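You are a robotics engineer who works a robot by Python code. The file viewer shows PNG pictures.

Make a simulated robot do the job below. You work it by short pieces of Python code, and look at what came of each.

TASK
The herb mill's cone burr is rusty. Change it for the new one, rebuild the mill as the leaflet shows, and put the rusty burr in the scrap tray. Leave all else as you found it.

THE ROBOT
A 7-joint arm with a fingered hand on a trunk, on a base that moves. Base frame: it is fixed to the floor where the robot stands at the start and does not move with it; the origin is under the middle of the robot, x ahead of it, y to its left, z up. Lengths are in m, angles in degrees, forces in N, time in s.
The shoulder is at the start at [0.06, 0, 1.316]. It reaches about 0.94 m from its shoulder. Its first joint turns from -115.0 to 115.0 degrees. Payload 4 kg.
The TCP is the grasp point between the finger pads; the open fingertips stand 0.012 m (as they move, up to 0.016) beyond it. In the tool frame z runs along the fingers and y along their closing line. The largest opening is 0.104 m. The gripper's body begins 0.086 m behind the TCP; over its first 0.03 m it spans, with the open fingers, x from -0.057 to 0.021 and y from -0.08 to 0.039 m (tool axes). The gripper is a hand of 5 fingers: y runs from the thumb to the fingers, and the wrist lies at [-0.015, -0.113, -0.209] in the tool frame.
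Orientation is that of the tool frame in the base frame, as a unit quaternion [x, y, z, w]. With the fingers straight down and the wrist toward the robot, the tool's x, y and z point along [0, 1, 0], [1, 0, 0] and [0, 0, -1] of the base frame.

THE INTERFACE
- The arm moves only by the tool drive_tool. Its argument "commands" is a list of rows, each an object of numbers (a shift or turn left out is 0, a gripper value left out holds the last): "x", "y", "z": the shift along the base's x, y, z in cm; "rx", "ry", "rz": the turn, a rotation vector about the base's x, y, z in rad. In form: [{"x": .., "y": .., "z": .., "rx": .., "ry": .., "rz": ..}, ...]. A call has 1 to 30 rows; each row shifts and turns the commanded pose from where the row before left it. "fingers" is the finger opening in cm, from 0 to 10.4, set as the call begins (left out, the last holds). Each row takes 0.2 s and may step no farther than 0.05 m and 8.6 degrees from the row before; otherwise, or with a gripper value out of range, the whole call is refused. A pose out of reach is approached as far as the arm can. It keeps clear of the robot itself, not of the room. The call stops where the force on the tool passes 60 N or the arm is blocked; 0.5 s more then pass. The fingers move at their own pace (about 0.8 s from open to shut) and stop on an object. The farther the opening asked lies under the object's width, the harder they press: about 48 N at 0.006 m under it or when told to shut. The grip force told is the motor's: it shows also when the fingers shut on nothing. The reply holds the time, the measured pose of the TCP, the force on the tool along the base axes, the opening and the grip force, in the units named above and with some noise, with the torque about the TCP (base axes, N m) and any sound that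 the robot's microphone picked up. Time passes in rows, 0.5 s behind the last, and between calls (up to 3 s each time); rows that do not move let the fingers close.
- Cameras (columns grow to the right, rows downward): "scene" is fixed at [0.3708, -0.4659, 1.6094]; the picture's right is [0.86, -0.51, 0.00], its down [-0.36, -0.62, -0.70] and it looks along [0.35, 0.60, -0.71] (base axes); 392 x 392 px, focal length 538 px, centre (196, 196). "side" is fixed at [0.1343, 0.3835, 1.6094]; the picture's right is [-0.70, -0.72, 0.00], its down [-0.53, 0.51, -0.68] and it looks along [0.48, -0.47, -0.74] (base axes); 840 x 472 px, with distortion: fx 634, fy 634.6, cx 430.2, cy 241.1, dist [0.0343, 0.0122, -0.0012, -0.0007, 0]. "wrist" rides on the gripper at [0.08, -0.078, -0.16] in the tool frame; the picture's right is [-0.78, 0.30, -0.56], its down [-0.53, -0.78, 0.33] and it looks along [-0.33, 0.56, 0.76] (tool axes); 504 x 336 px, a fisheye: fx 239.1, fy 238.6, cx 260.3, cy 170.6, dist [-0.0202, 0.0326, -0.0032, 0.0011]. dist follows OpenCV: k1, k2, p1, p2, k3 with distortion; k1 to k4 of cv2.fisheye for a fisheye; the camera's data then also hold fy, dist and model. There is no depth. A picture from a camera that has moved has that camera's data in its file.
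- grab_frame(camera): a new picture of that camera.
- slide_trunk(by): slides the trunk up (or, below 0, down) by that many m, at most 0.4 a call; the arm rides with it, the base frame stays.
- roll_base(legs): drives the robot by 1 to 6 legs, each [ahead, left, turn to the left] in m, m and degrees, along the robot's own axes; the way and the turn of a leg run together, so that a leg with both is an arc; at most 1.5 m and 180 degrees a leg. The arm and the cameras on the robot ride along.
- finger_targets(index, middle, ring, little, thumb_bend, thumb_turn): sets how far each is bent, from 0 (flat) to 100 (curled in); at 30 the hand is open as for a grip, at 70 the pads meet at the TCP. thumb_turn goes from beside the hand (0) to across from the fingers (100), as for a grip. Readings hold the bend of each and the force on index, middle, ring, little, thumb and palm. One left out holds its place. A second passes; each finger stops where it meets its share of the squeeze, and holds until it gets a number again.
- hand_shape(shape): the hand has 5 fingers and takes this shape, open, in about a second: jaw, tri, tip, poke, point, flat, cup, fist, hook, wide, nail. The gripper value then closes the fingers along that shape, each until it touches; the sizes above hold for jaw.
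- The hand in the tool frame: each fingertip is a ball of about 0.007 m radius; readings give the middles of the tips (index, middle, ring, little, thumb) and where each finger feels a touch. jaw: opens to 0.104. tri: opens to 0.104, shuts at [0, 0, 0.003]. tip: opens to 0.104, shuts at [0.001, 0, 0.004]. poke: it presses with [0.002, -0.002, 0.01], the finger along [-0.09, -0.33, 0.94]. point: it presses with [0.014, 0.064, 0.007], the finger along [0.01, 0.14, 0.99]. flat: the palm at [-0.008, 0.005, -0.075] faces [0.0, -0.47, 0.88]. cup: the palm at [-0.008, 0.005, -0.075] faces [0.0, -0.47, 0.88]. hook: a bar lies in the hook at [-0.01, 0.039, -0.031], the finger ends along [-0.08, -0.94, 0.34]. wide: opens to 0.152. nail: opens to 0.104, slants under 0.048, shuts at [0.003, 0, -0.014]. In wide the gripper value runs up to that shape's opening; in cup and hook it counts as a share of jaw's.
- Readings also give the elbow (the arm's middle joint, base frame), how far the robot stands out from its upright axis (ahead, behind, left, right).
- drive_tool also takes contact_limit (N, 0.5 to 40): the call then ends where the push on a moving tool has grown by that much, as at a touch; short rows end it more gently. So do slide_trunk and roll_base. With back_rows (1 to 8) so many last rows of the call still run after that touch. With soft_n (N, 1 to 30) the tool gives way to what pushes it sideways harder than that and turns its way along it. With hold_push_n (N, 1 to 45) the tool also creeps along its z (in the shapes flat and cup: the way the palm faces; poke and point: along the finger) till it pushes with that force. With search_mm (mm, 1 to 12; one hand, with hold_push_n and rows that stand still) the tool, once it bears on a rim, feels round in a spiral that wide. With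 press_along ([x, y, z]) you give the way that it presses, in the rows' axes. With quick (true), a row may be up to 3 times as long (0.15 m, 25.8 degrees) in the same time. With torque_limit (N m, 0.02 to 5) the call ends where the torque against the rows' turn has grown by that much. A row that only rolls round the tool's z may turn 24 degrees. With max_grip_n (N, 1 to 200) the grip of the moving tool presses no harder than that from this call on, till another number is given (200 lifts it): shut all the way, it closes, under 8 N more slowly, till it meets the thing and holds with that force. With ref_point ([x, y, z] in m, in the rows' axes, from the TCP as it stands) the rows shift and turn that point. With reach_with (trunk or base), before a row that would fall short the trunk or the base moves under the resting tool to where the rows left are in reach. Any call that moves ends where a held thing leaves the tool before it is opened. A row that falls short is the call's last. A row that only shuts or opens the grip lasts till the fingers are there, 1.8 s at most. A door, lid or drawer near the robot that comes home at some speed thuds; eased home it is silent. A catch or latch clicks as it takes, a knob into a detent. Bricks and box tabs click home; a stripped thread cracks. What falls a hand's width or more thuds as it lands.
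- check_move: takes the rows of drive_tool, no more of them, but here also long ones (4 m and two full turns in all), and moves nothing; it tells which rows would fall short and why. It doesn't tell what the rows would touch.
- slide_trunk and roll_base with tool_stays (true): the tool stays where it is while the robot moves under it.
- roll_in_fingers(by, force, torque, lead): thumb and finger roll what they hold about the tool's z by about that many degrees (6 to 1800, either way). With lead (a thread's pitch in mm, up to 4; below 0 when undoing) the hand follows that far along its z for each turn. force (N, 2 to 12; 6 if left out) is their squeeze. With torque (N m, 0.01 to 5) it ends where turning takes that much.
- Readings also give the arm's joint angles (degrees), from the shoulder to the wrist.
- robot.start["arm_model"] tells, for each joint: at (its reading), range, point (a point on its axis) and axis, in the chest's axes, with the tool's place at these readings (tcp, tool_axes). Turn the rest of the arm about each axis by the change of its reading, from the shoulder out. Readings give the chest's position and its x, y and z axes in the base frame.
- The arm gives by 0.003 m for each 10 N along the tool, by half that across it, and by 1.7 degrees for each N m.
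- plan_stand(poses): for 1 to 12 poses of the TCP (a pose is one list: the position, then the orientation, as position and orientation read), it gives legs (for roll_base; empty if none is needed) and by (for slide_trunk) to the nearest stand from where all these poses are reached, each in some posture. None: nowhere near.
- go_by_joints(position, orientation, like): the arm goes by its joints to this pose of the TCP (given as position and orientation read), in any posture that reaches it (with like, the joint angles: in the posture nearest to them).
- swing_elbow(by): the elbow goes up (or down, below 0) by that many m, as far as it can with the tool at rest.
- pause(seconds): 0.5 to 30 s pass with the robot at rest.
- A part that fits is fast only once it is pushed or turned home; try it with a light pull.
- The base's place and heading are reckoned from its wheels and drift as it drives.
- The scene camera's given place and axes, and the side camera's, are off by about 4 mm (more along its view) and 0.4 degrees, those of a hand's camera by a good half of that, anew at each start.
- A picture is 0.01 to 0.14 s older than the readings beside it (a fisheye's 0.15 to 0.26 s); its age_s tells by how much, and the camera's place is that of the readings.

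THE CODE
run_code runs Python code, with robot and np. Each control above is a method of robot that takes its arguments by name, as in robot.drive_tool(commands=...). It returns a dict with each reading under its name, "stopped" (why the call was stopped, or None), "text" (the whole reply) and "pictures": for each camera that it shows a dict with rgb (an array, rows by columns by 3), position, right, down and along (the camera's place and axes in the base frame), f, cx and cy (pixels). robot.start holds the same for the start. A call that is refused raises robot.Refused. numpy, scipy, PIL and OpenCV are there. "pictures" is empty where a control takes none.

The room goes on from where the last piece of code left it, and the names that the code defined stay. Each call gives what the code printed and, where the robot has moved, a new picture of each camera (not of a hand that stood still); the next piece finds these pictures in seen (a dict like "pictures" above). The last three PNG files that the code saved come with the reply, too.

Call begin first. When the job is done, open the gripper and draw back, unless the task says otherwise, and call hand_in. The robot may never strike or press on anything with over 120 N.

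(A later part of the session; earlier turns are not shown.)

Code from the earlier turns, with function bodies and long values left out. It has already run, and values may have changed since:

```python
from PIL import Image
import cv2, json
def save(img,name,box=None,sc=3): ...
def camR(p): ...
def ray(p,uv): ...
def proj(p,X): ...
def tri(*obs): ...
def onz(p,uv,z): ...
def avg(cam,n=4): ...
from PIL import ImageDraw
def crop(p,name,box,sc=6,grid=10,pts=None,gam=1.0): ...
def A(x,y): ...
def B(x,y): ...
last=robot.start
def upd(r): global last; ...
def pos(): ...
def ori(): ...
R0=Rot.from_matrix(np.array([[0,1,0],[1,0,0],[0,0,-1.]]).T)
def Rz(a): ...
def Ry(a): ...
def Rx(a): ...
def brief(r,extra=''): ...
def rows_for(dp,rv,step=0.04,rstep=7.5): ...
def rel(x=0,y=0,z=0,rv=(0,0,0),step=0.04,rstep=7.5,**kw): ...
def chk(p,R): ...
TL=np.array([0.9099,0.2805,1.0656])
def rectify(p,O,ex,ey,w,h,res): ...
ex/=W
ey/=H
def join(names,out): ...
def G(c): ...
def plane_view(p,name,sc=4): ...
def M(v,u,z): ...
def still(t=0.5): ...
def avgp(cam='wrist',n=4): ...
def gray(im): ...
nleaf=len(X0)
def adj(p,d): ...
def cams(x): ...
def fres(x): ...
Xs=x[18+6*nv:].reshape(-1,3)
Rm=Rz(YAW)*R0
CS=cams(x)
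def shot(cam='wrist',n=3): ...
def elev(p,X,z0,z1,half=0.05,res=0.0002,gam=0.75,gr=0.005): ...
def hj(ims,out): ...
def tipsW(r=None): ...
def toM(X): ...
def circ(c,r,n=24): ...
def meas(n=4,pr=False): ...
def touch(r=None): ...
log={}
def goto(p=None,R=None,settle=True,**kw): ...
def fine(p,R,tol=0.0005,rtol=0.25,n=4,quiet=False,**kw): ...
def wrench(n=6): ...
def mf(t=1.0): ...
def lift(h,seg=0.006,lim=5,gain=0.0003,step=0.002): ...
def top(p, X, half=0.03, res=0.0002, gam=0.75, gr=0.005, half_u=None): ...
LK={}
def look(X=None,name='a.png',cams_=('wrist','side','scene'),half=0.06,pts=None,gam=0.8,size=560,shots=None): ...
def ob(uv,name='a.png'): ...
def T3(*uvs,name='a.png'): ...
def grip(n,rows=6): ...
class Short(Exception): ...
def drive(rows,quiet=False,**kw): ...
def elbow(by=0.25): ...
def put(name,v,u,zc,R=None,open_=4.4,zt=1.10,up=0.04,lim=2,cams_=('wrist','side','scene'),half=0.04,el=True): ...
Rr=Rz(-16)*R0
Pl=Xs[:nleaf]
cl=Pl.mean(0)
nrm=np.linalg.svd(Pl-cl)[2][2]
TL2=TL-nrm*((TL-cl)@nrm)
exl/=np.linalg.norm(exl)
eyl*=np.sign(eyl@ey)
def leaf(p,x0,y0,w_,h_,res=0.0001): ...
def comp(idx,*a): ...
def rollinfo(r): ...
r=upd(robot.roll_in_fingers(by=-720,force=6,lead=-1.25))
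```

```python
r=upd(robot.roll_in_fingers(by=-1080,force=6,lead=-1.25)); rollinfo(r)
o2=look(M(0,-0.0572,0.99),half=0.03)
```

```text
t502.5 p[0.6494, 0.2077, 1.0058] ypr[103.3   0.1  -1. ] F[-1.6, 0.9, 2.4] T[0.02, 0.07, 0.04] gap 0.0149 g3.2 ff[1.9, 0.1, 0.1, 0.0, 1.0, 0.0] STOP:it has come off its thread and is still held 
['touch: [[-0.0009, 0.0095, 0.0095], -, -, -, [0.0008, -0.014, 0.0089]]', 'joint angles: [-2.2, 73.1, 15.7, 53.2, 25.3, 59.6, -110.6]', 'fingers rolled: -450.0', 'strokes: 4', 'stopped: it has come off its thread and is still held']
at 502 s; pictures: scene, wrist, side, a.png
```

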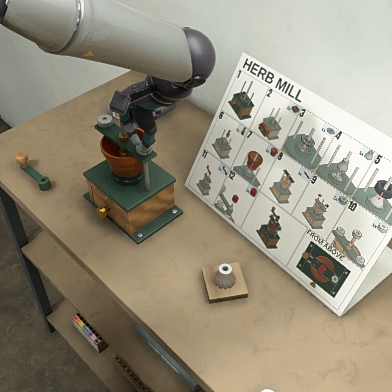

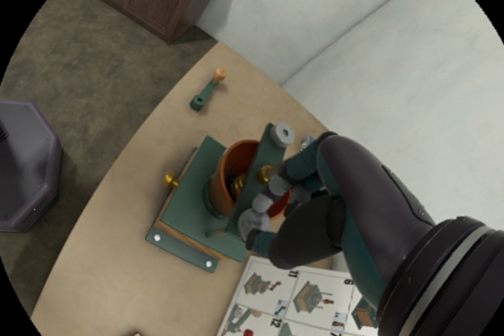

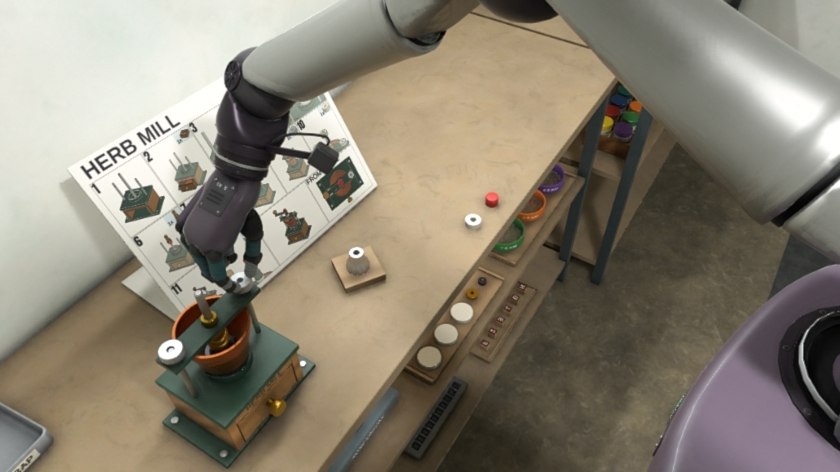

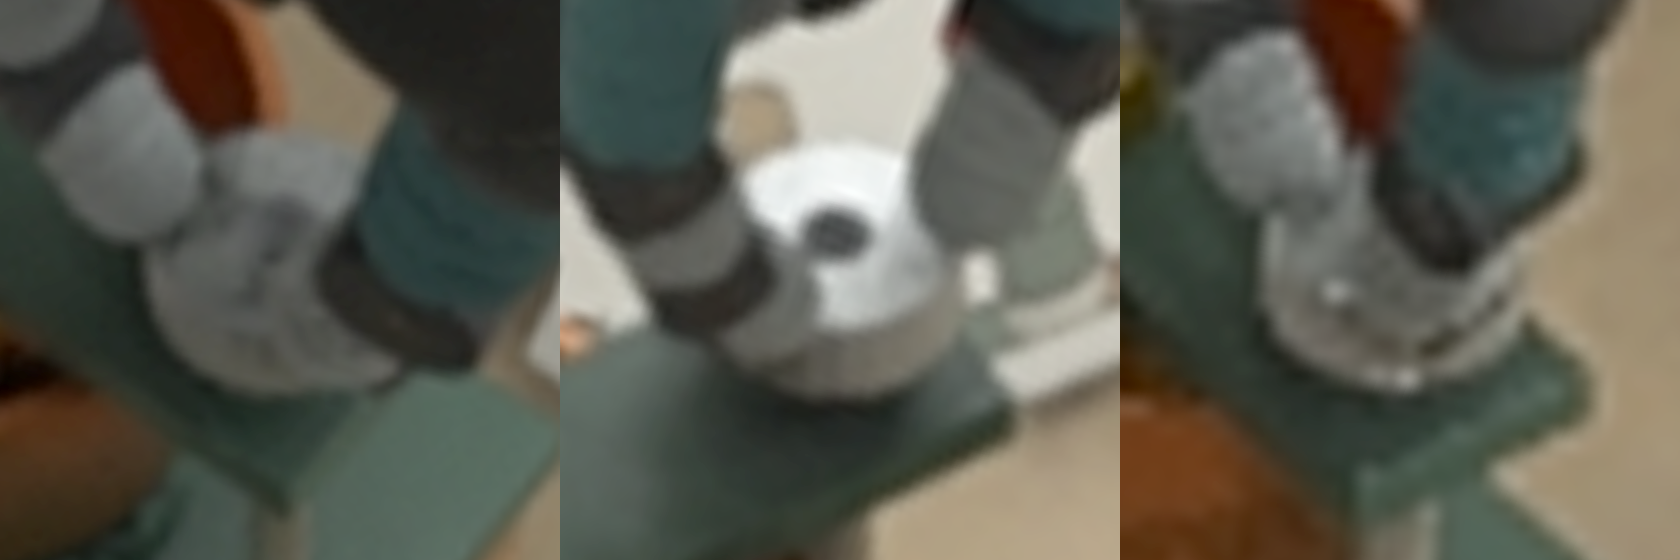

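```python
drive([{}]*5,fingers=3.6); 
rel(z=0.05,step=0.01)
goto(M(0,-0.0572,1.06),Rz(60)*R0,rstep=5); print(last['joint angles'])
goto(M(0,-0.0572,1.06),Rm,rstep=5); print(last['joint angles'])
still(1.5)
o3=look(M(0,-0.0572,0.99),half=0.03)
```

```text
t504.2 p[0.6495, 0.2067, 1.0048] ypr[103.2   0.2  -0.9] F[0.8, -0.1, 0.3] T[0.01, 0.01, -0.01] gap 0.0352 g0.0 ff[0.1, 0.1, 0.1, 0.0, 0.0, 0.0]  
t505.8 p[0.649, 0.2062, 1.0526] ypr[103.2   0.2  -1. ] F[0.3, -0.4, 0.7] T[0.02, 0.02, -0.04] gap 0.0352 g0.1 ff[0.1, 0.0, 0.0, 0.1, 0.0, 0.0]  
t509.7 p[0.6539, 0.2068, 1.0625] ypr[60.1  0.4 -0.1] F[0.1, 0.4, 0.0] T[0.0, 0.0, 0.02] gap 0.0352 g0.0 ff[0.0, 0.1, 0.0, 0.0, 0.0, 0.0]  
[-2.1, 56.2, 13.9, 77.5, 37.8, 28.0, -83.7]
t514.7 p[0.6558, 0.2051, 1.0606] ypr[14.1 -0.1  0.1] F[0.0, 0.3, 0.3] T[0.01, -0.01, 0.04] gap 0.0352 g0.0 ff[0.0, 0.1, 0.1, 0.0, 0.1, 0.0]  
[-27.5, 51.4, -12.5, 88.5, 54.4, 5.3, -44.1]
at 516 s; pictures: scene, wrist, side, a.png
```

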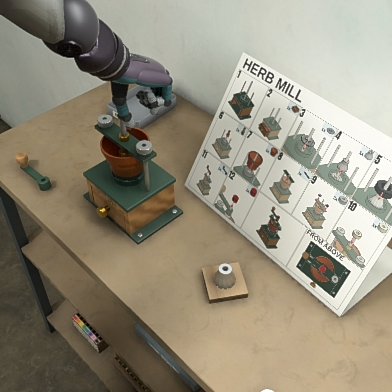

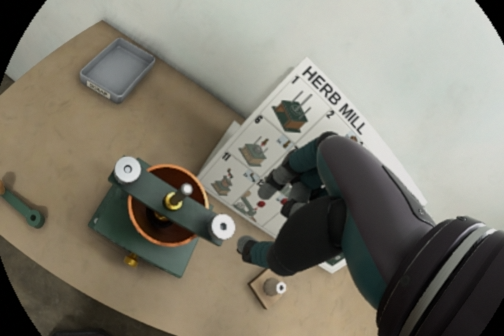

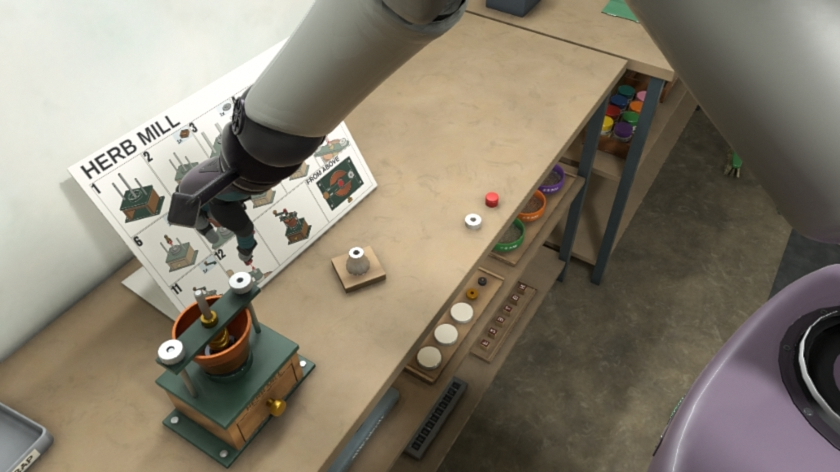

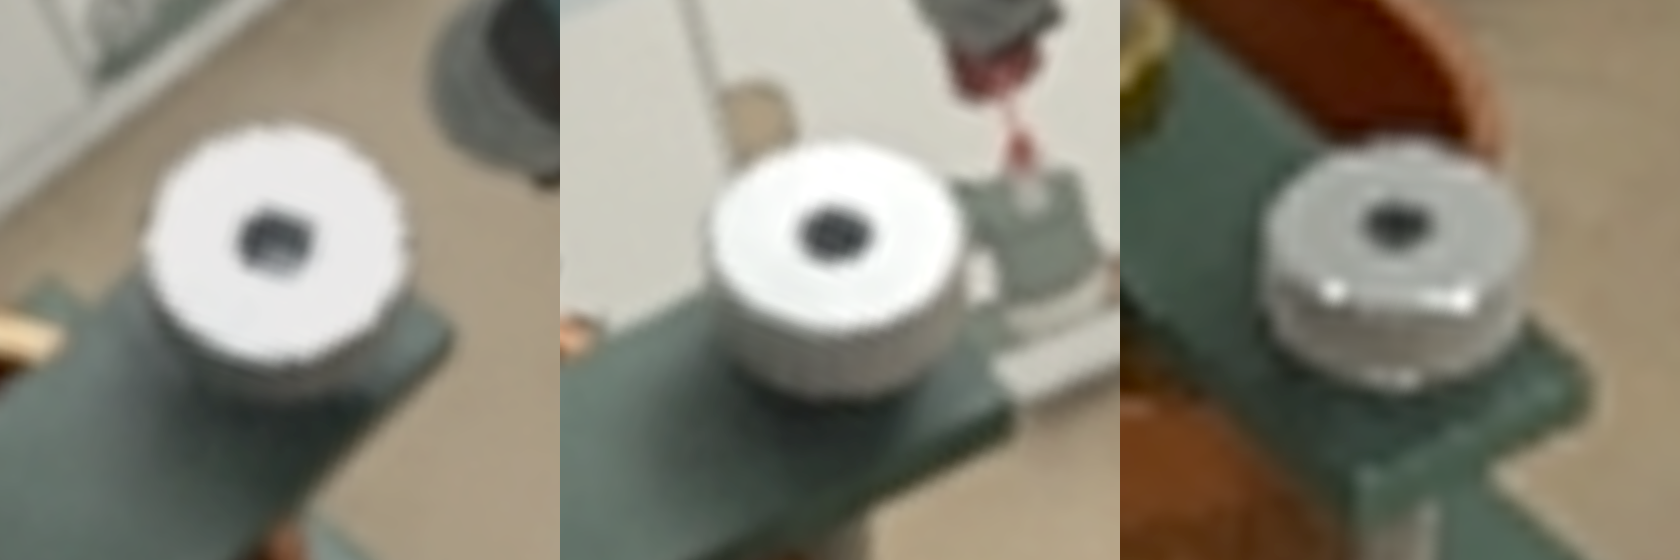

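```python
upd(robot.hand_shape(shape='tri')); drive([{}]*5,fingers=4.0,quiet=True)
fine(M(-0.0005,-0.0572,1.02),Rm,n=2)
goto(M(-0.0005,-0.0572,0.9955),Rm,step=0.01,contact_limit=3)
fine(M(-0.0005,-0.0572,0.9955),Rm,n=3)
grip(12)
for i in range(3):
    r=rel(z=0.002,step=0.001,contact_limit=4,quiet=True); F=mf(); print(toM(pos())[0],F,touch())
    if r['stopped'] or F[2]<-3.5: break
o=look(M(0,-0.0572,0.99),half=0.03)
```

```text
fine M [-0.0021 -0.0578  1.0207] err [-1.4 -1.   0.7] ang 0.25 it1 F[0.1, -0.4, -0.4]
t528.1 p[0.6566, 0.2071, 0.995] ypr[13.9  0.  -0.2] F[-1.1, 0.3, -1.0] T[0.03, -0.01, 0.01] gap 0.0394 g0.0 ff[0.0, 0.0, 0.1, 0.0, 0.1, 0.1]  
fine M [-0.0006 -0.0573  0.9947] err [-0.1 -0.1 -0.8] ang 0.19 it2 F[-0.1, -0.1, 0.2]
t538.9 p[0.6543, 0.2054, 0.9953] ypr[13.8 -0.1 -0.1] F[2.0, -1.1, 0.0] T[0.02, 0.01, -0.04] gap 0.0191 g12.0 ff[4.5, 7.3, 0.1, 0.0, 10.2, 0.0]  
touch: [[0.0062, 0.0123, 0.004], [-0.0076, 0.0117, 0.004], -, -, [0.0008, -0.012, 0.0038]] [[0.0093, 0.0171, 0.004], [-0.0096, 0.0159, 0.0047], [0.0011, -0.0163, 0.0027]] meanF [ 1.82 -1.46 -0.19] M [-0.001  -0.0578  0.9953]
[-0.0027 -0.0562  0.9983] [ 2.17 -1.83 -0.86] touch: [[0.0061, 0.013, 0.0041], [-0.008, 0.0114, 0.0043], -, -, [0.0008, -0.0125, 0.0029]]
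[-0.0006 -0.0566  1.0006] [ 1.42 -1.61 -1.02] touch: [[0.0064, 0.0124, 0.0035], [-0.0082, 0.0115, 0.0038], -, -, [0.0009, -0.0118, 0.0035]]
[-0.0013 -0.0559  1.0027] [ 1.67 -1.53 -1.47] touch: [[0.0067, 0.0138, 0.0024], [-0.0078, 0.0119, 0.0039], -, -, [0.0002, -0.0125, 0.003]]
at 544 s; pictures: scene, wrist, side, a.png
```

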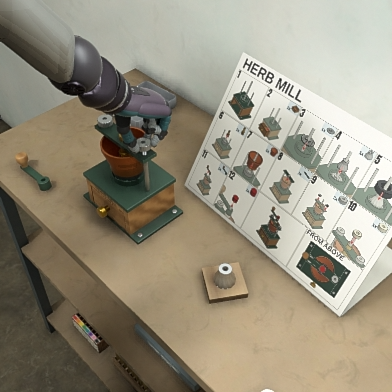

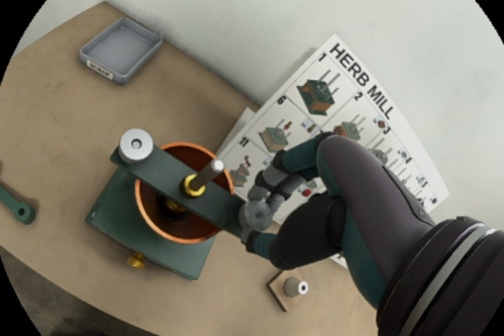

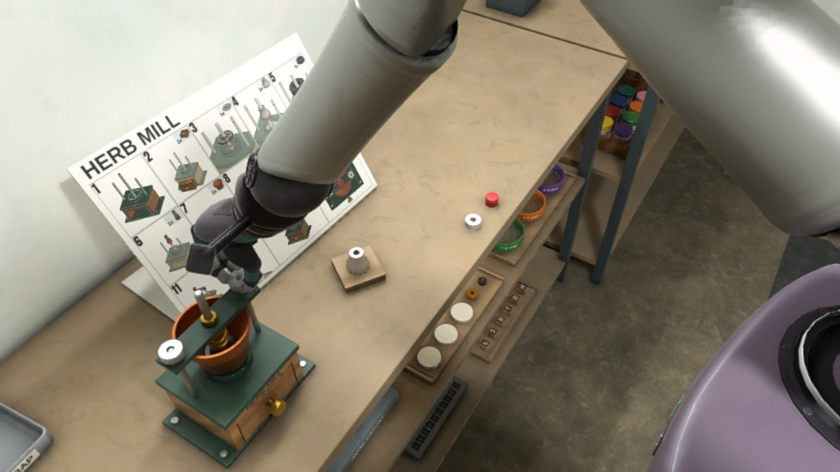

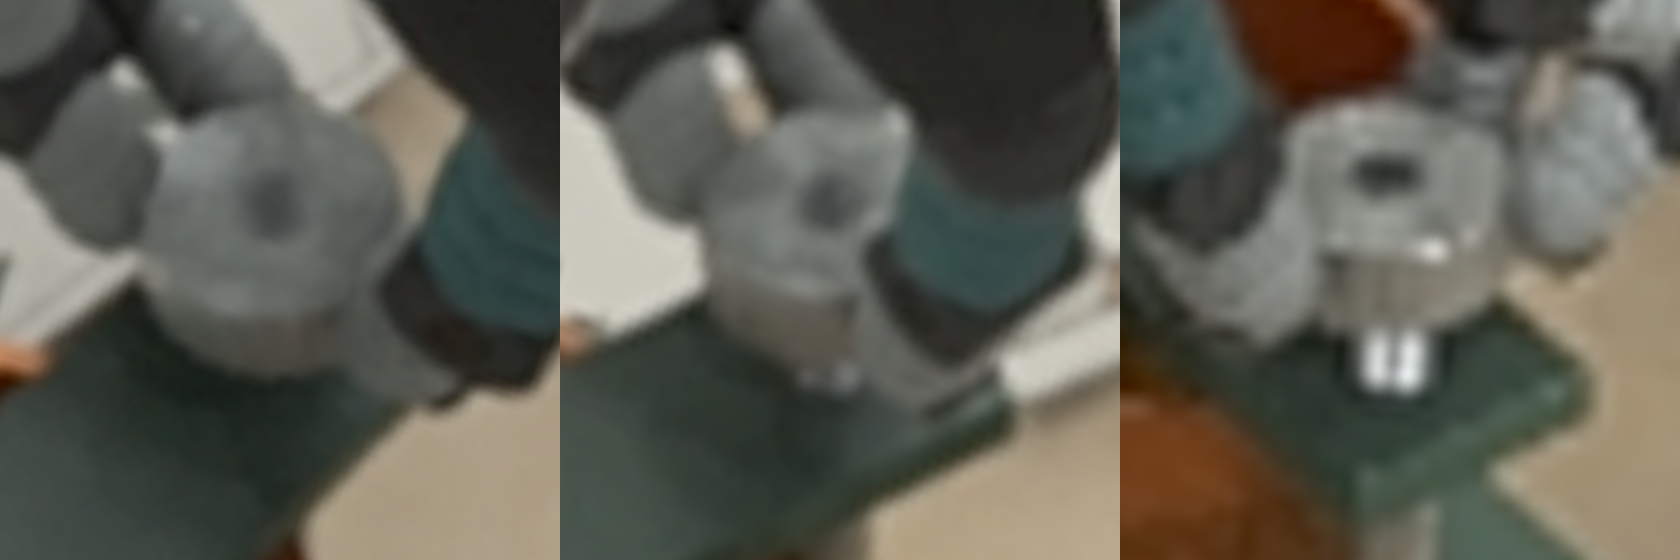

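```python
lift(0.014,seg=0.005); rel(z=0.02,step=0.01,quiet=True); still(1.5)
o=look(M(0,-0.0572,1.005),half=0.04)
log['nutR_hold']=(pos(),ori(),last['fingertips'],touch(),o)
print(put('nutR',-0.115,-0.40,0.8135,R=Rr,zt=1.07,open_=4.4,el=False))
```

```text
[-0.0002 -0.0557  1.0066] [ 0.02 -0.27 -0.55] [4.4, 4.7, 0.1, 0.1, 7.8, 0.0] 0.0195 []
[-0.0006 -0.0568  1.0125] [-0.11  0.37 -0.17] [4.4, 4.7, 0.0, 0.0, 7.8, 0.0] 0.0195 []
[-0.0029 -0.0564  1.0178] [-0.1  -0.15 -0.51] [4.4, 4.7, 0.0, 0.0, 7.8, 0.0] 0.0195 []
touch: [[0.0067, 0.013, 0.0041], [-0.0068, 0.0122, 0.0046], -, -, [0.0007, -0.0127, 0.0028]] [35.7, 84.8, 25.2, 79.7, 26.0, -22.5, -52.6]
t569.5 p[0.6314, -0.1531, 0.8165] ypr[-16.   -0.1   0.2] F[-0.5, 0.3, -0.3] T[0.0, 0.04, -0.01] gap 0.0197 g9.3 ff[3.9, 5.3, 0.0, 0.0, 8.4, 0.0] STOP:stopped in row 13: the force on the tool changed by as much as was asked; the commanded pose now lies on the row's line, as far along as the tool got 
meanF [-0.06  0.   -0.52] [-0.1105 -0.4     0.815 ] touch: [[0.0059, 0.0129, 0.0037], [-0.0076, 0.0098, 0.0039], -, -, [0.0018, -0.0123, 0.0025]]
True
at 575 s; pictures: scene, wrist, side, a.png, b.png
```

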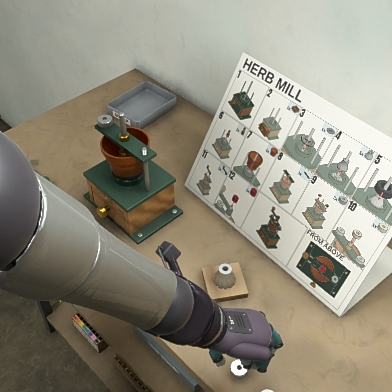

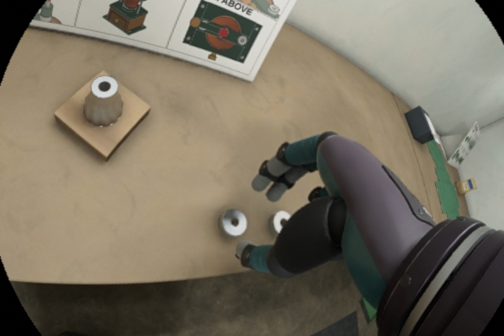

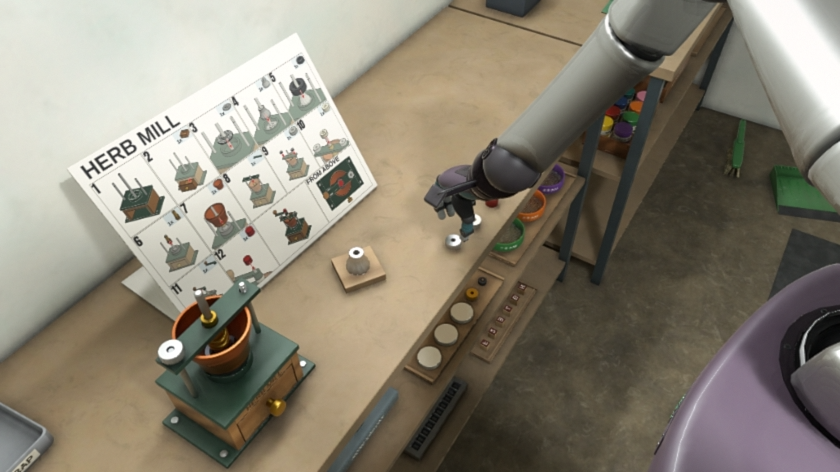

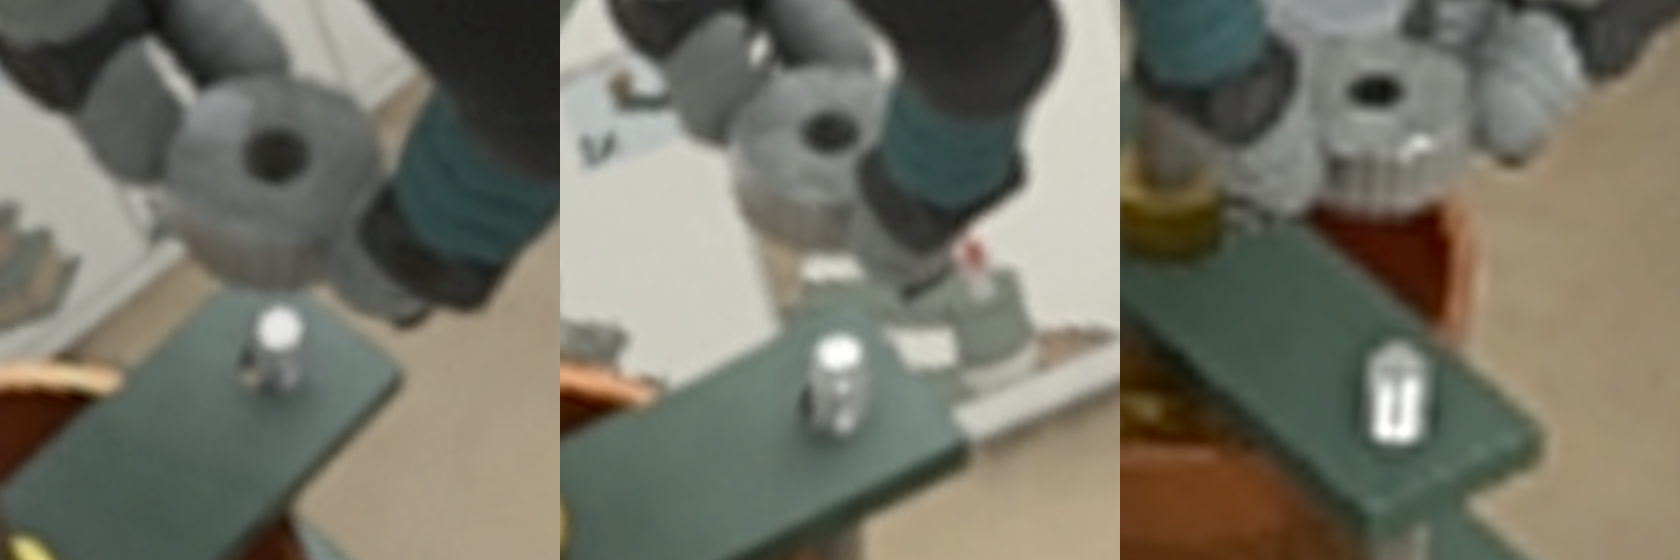

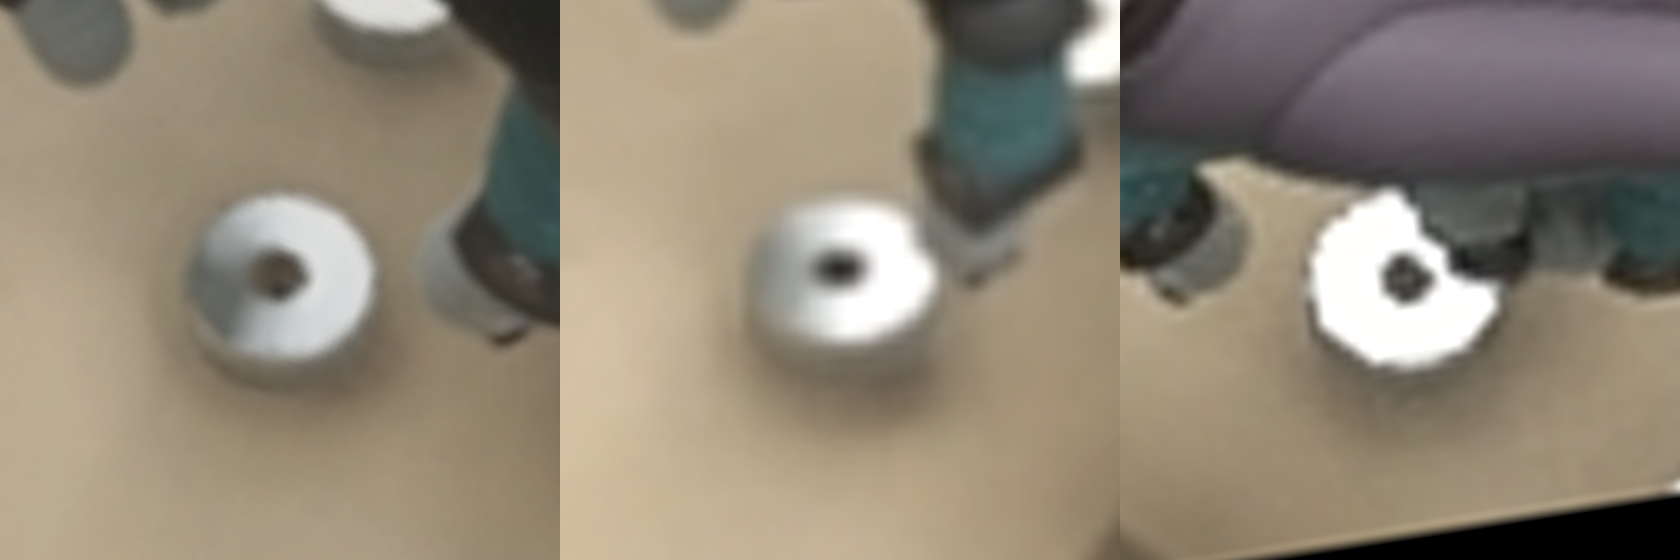

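```python
rel(z=0.12,quiet=True)
HP=np.array([0.58,-0.08,1.12])
goto(HP,Rr,quiet=True,fingers=4.0)
hs=[]
for yw in [-70,-25,20,60]:
    goto(HP,Rz(yw)*R0,quiet=True); still(1.5); print(yw,last['joint angles'])
    for c in ['scene','side']:
        p=shot(c,3); Rt=ori().as_matrix(); q=dict(p); q['position']=Rt.T@(p['position']-pos())
        for k in ['right','down','along']: q[k]=Rt.T@p[k]
        hs.append(q)
def lookT(ps,X,half=0.07,size=420,name='a.png',pts=None,caps=None,ncol=4):
    ims=[];LK[name]=[]
    for p in ps:
        d=X-p['position']; d/=np.linalg.norm(d); e=np.cross(d,[0,0,-1.]); e/=np.linalg.norm(e); f=np.cross(d,e); rs=2*half/size
        LK[name].append((p,X-half*e-half*f,e*rs,f*rs,size))
        t=rectify(p,X-half*e-half*f,e,f,2*half+1e-7,2*half+1e-7,rs); im=Image.fromarray((255*(t/255.)**0.65).astype(np.uint8)); dr=ImageDraw.Draw(im)
        if pts is not None:
            for P_,r_ in pts:
                q=np.array(P_)-p['position']; s=((X-p['position'])@d)/(q@d); q=p['position']+q*s-X
                u,v=(q@e+half)/rs,(q@f+half)/rs; rr=r_*s/rs; dr.ellipse([u-rr,v-rr,u+rr,v+rr],outline=(0,255,255))
        ims.append(np.array(im))
    Image.fromarray(np.vstack([np.hstack(ims[i:i+ncol]) for i in range(0,len(ims),ncol)])).save(name)
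hs=hs[0::2]+hs[1::2]
lookT(hs,np.array([-0.015,0,-0.05]),pts=[(t,0.007) for t in last['fingertips']])
```

```text
-70 [-51.8, 73.9, -78.7, 100.2, 54.5, 43.6, 36.7]
-25 [-21.2, 37.1, -34.7, 110.6, 71.1, 6.4, -45.2]
20 [21.4, 35.4, 3.6, 105.1, 68.1, 22.5, -99.9]
60 [24.9, 43.3, 4.0, 89.7, 46.4, 51.3, -113.5]
at 601 s; pictures: scene, wrist, side, a.png
```

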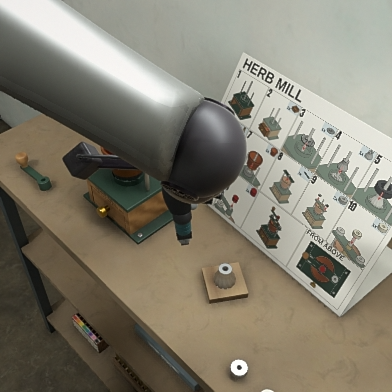

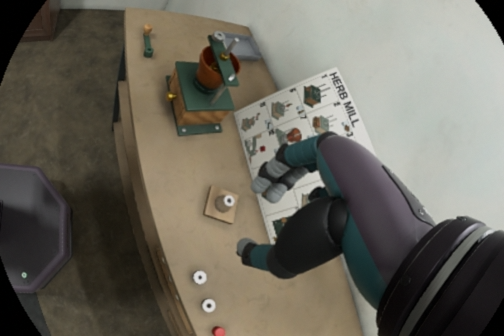

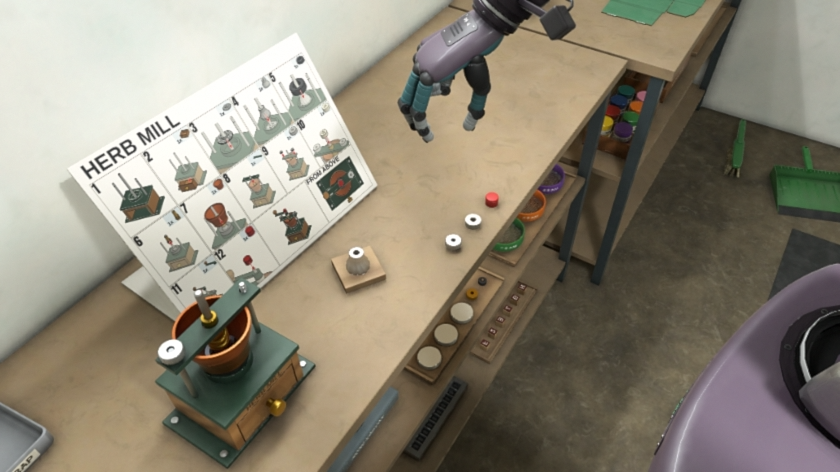

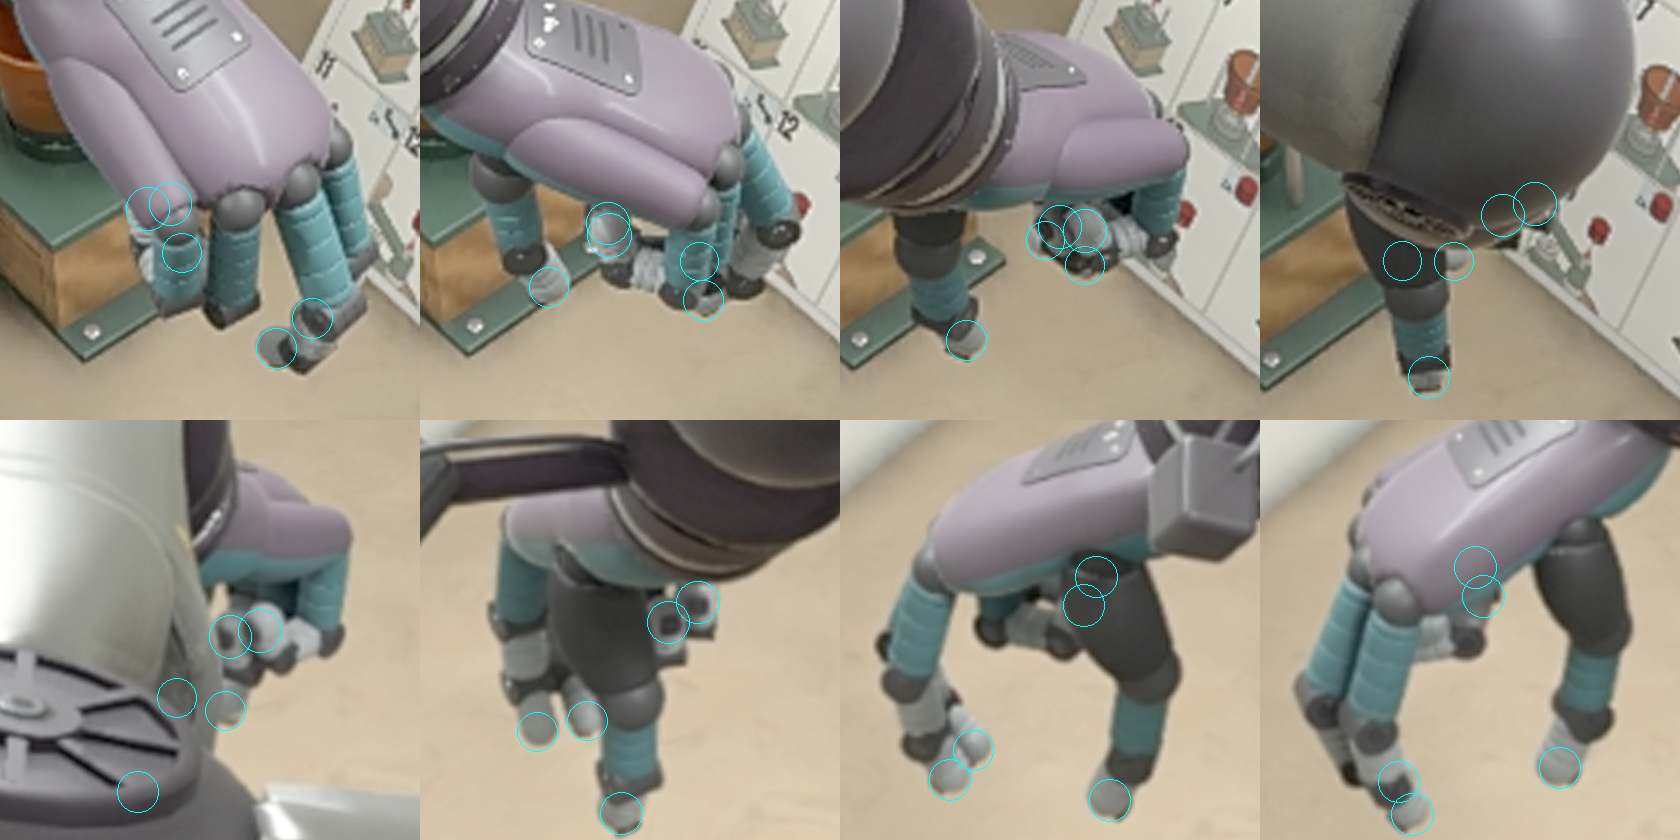

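```python
def obT(uv):
    size=420; i=int(uv[0]//size)+4*int(uv[1]//size); p,O,e,f,_=LKh[i]
    return p,proj(p,O+(uv[0]%size)*e+(uv[1]%size)*f)[0]
LKh=LK['a.png']
J={'lPIP':[(178,302),(688,293),(1162,242),(330,636)],'lDIP':[(620,272),(1085,262),(285,650)],'lMCP':[(700,207),(1165,150),(165,210),(327,535)],
'rPIP':[(233,310),(992,628)],'rMCP':[(240,208),(728,165)],'mMCP':[(298,183),(1365,560)],'mPIP':[(335,318),(775,235),(1320,703)],'mDIP':[(305,352),(742,282),(1355,770)],
'iMCP':[(337,143),(930,568),(1397,600)],'iPIP':[(905,683),(1370,735),(517,625)],'iDIP':[(925,742),(1392,785),(525,685)],
'tIP':[(1130,765),(1585,720),(630,775),(525,255),(945,315)],'tMCP':[(1150,685),(1600,630),(632,697),(500,178),(930,255)],'tCMC':[(1578,540),(1090,570),(575,570)]}
JT={}
for k,v in J.items():
    JT[k],e=tri(*[obT(q) for q in v]); print(k,JT[k],e)
print(last['fingertips'])
```

```text
lPIP [-0.0497  0.0172 -0.0454] [0.0013, 0.0009, 0.0012, 0.0016]
lDIP [-0.0416 -0.0067 -0.0509] [0.0021, 0.0051, 0.0036]
lMCP [-0.0498  0.0167 -0.0867] [0.0025, 0.0012, 0.0018, 0.0006]
rPIP [-0.0311  0.0275 -0.034 ] [0.0012, 0.0012]
rMCP [-0.0325  0.0298 -0.0855] [0.0005, 0.0005]
mMCP [-0.0124  0.0356 -0.0852] [0.0001, 0.0001]
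mPIP [-0.0113  0.0516 -0.0322] [0.0014, 0.0019, 0.0012]
mDIP [-0.0095  0.0407 -0.0047] [0.0008, 0.0006, 0.0014]
iMCP [ 0.0113  0.0309 -0.0829] [0.0002, 0.0008, 0.0008]
iPIP [ 0.0108  0.0413 -0.0332] [0.0005, 0.0003, 0.0003]
iDIP [ 0.0111  0.0345 -0.0116] [0.0004, 0.0003, 0.0004]
tIP [ 0.0001 -0.0358 -0.0164] [0.0014, 0.0004, 0.0021, 0.0016, 0.0013]
tMCP [ 0.001  -0.0416 -0.052 ] [0.0022, 0.0014, 0.0019, 0.0013, 0.0003]
tCMC [ 0.0144 -0.0268 -0.0972] [0.0006, 0.0007, 0.0007]
[[0.0093, 0.0269, 0.0038], [-0.0095, 0.0267, 0.004], [-0.0257, -0.0078, -0.0552], [-0.0361, -0.0079, -0.0605], [-0.0006, -0.0281, 0.0029]]
at 601 s; pictures: none, as the robot has not moved
```

```python
goto(HP,Rz(24)*R0,quiet=True)
NL=0.0572
goto(M(0,NL,1.10),Rz(24)*R0,fingers=3.8); print(last['joint angles'])
Ra=Rz(24)*R0
fine(M(0,NL,1.03),Ra,n=2)
goto(M(0,NL,0.9905),Ra,step=0.005,contact_limit=2)
fine(M(0,NL,0.9905),Ra,n=3,contact_limit=2)
print(wrench(6))
grip(12); print(wrench(6))
for i in range(6):
    r=rel(rv=(0,0,3),rstep=1.5,torque_limit=0.3,quiet=True); print(r['torque'],wrench(6),touch())
    if r['stopped']: break
o=look(M(0,NL-0.02,1.01),half=0.06)
```

```text
t609.7 p[0.627, 0.3187, 1.1] ypr[23.7 -0.2 -0.1] F[-0.7, -0.8, -0.4] T[0.01, 0.0, 0.02] gap 0.037 g0.0 ff[0.0, 0.0, 0.0, 0.1, 0.0, 0.0]  
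[-47.8, 51.8, -27.8, 84.0, 56.1, 15.8, -37.3]
fine M [-0.0021  0.0599  1.0317] err [-2.7  2.1  1.7] ang 0.42 it1 F[-0.2, -1.2, -0.2]
t619.6 p[0.628, 0.3155, 0.9892] ypr[23.8  0.5  0.1] F[0.1, -0.2, 0.1] T[0.01, 0.02, 0.02] gap 0.037 g0.1 ff[0.0, 0.0, 0.1, 0.0, 0.0, 0.0]  
fine M [-0.001   0.0578  0.9899] err [-1.1  0.3 -0.6] ang 0.23 it2 F[-0.5, 0.2, -0.3]
(array([ 0.0167,  0.2333, -0.2   ]), array([ 0.01  , -0.005 , -0.0067]))
t633.1 p[0.6264, 0.3175, 0.9897] ypr[24.1 -0.1 -0.2] F[0.6, 0.3, -0.6] T[-0.02, 0.02, 0.05] gap 0.0184 g8.8 ff[3.9, 5.1, 0.1, 0.0, 8.4, 0.0]  
touch: [[0.0053, 0.0129, 0.0044], [-0.0071, 0.012, 0.0037], -, -, [0.002, -0.0131, 0.0031]] [[0.0094, 0.0171, 0.0042], [-0.0096, 0.0174, 0.0045], [-0.0004, -0.0182, 0.0033]] meanF [ 0.1  -0.11 -0.17] M [-0.0009  0.0577  0.9897]
(array([ 0.3   ,  0.0167, -0.0667]), array([-0.0133,  0.005 ,  0.0483]))
[-0.01, 0.01, 0.05] (array([-2.8667, -0.0333, -0.1667]), array([-0.0033,  0.0067,  0.0167])) touch: [[0.0067, 0.012, 0.0034], [-0.0071, 0.0126, 0.004], -, -, [0.0013, -0.0129, 0.0028]]
[0.01, 0.02, -0.03] (array([-2.65, -0.15, -2.2 ]), array([-0.0133, -0.0017, -0.0183])) touch: [[0.0065, 0.0128, 0.0037], [-0.0073, 0.0116, 0.0061], -, -, [-0.0001, -0.0145, 0.0028]]
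[0.0, 0.0, -0.06] (array([-1.85  , -1.55  , -0.1333]), array([-0.015 ,  0.0067, -0.02  ])) touch: [[0.0063, 0.0113, 0.0034], [-0.0076, 0.0113, 0.0046], -, -, [0.0006, -0.0129, 0.0035]]
[-0.04, 0.03, 0.0] (array([-2.5833, -3.    ,  0.1333]), array([-0.0017,  0.0117, -0.025 ])) touch: [[0.0065, 0.0114, 0.0034], [-0.0074, 0.011, 0.0039], -, -, [0.0013, -0.013, 0.0036]]
[-0.04, 0.02, -0.04] (array([-1.6833, -2.2333,  0.1667]), array([ 0.01  , -0.0083, -0.0317])) touch: [[0.0063, 0.0128, 0.0035], [-0.0066, 0.011, 0.0036], -, -, [-0.0004, -0.0136, 0.0025]]
[-0.02, 0.01, -0.04] (array([-0.6333, -2.2667, -0.1667]), array([-0.0133,  0.0083, -0.035 ])) touch: [[0.0067, 0.0119, 0.004], [-0.007, 0.0118, 0.0037], -, -, [-0.0006, -0.0125, 0.0032]]
at 660 s; pictures: scene, wrist, side, a.png
```

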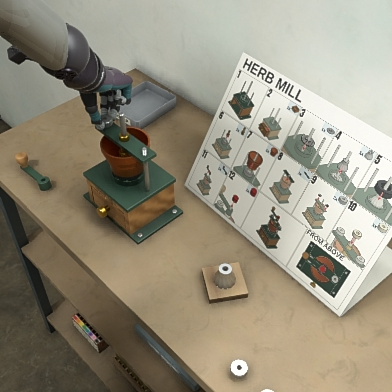

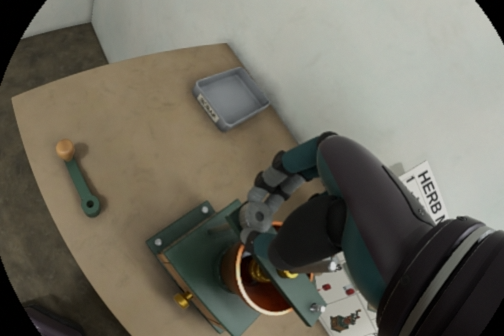

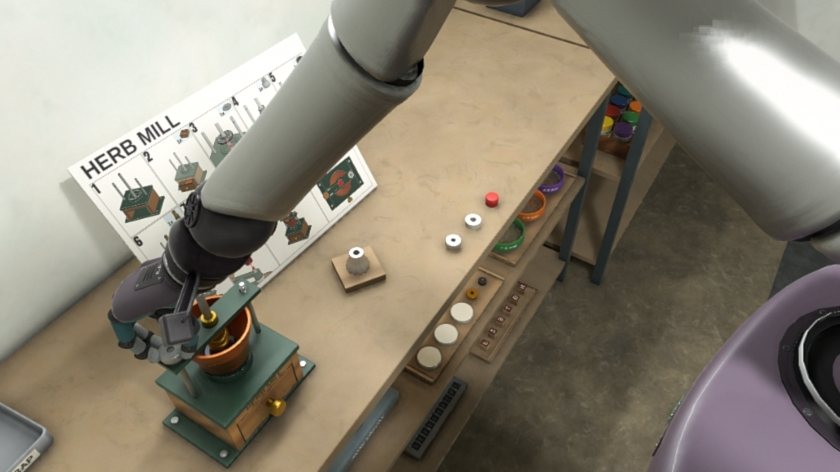

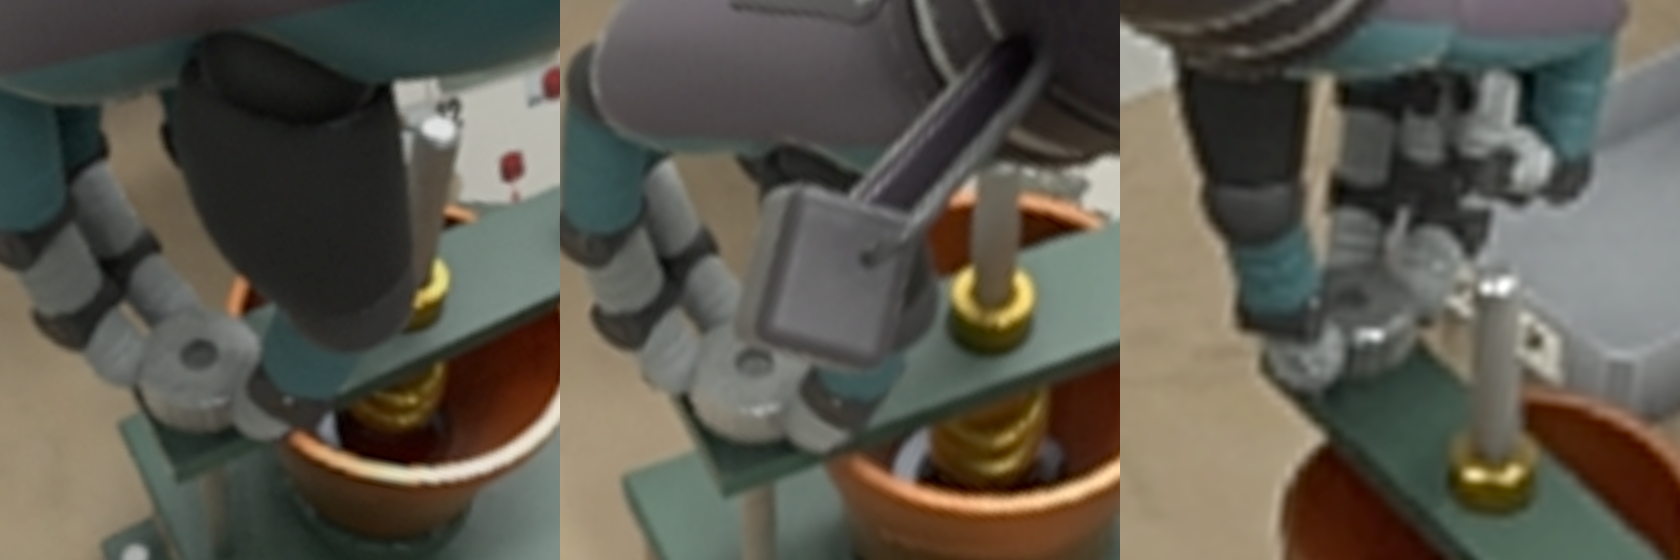

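```python
def yaw(): return (ori()*R0.inv()).as_euler('ZYX',degrees=True)[0]
def turn(da,dz=0,rstep=4,**kw):
    n=int(np.ceil(abs(da)/rstep)); return drive([dict(z=dz*100/n,rz=float(np.radians(da/n)))]*n,quiet=True,**kw)
tot=18
def stroke_off(u,y0,y1,z0,g=10):
    global tot
    drive([{}]*3,fingers=3.6,quiet=True)
    z=z0+tot/360*0.00125
    goto(M(-0.0005,u,z),Rz(y0)*R0,rstep=5,quiet=True)
    fine(M(-0.0005,u,z),Rz(y0)*R0,n=3,tol=0.001,rtol=0.6,quiet=True)
    drive([{}]*6,fingers=0,max_grip_n=g,quiet=True); F0=mf(0.5)
    r=turn(y1-y0,(y1-y0)/360*0.00125,torque_limit=0.25); F=mf(0.5)
    tot+=yaw()-y0
    print(round(tot),toM(pos())[0],F0,F,last['torque'][2],last['finger forces'],touch(),last['joint angles'][4:])
    return r
r=turn(62,0.0002,torque_limit=0.25); tot+=62; brief(r); print(r['joint angles'])
for i in range(4):
    r=stroke_off(NL,24,104,0.9905)
    if r['stopped']: break
o=look(M(0,NL-0.02,1.01),half=0.06)
```

```text
t663.7 p[0.6283, 0.3154, 0.9921] ypr[104.   -0.4   0.1] F[2.8, 0.8, -2.9] T[0.03, 0.0, -0.04] gap 0.0183 g12.4 ff[4.7, 8.8, 0.1, 0.0, 12.0, 0.0]  
[-12.0, 76.7, 17.3, 48.6, 24.9, 56.0, -102.5]
160 [0.     0.0561 0.9919] [0.5  0.26 0.39] [2.95 0.5  2.84] -0.02 [6.0, 6.0, 0.0, 0.0, 10.5, 0.0] touch: [[0.0071, 0.0106, 0.0032], [-0.0059, 0.012, 0.0044], -, -, [-0.0015, -0.0129, 0.003]] [23.1, 56.1, -101.4]
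240 [-0.0016  0.0574  0.9914] [-1.95  2.09  0.23] [-1.97 -1.41  0.69] -0.05 [5.0, 5.4, 0.0, 0.1, 10.6, 0.0] touch: [[0.0057, 0.0101, 0.0044], [-0.0071, 0.0119, 0.0029], -, -, [-0.0008, -0.0138, 0.003]] [22.3, 55.4, -101.0]
320 [0.0005 0.0561 0.9922] [ 0.14  0.01 -0.08] [ 2.7   2.73 -1.76] -0.06 [4.4, 6.9, 0.1, 0.0, 7.9, 0.1] touch: [[0.0067, 0.013, 0.0047], [-0.0075, 0.013, 0.003], -, -, [-0.0001, -0.0121, 0.0039]] [19.2, 56.1, -100.3]
400 [-0.0001  0.0564  0.9919] [ 1.46 -0.5   0.25] [ 2.51 -0.38 -1.5 ] -0.04 [5.4, 5.8, 0.0, 0.1, 9.7, 0.1] touch: [[0.007, 0.0102, 0.0042], [-0.0063, 0.0132, 0.0037], -, -, [0.0001, -0.013, 0.0034]] [16.6, 54.9, -98.4]
at 751 s; pictures: scene, wrist, side, a.png
```

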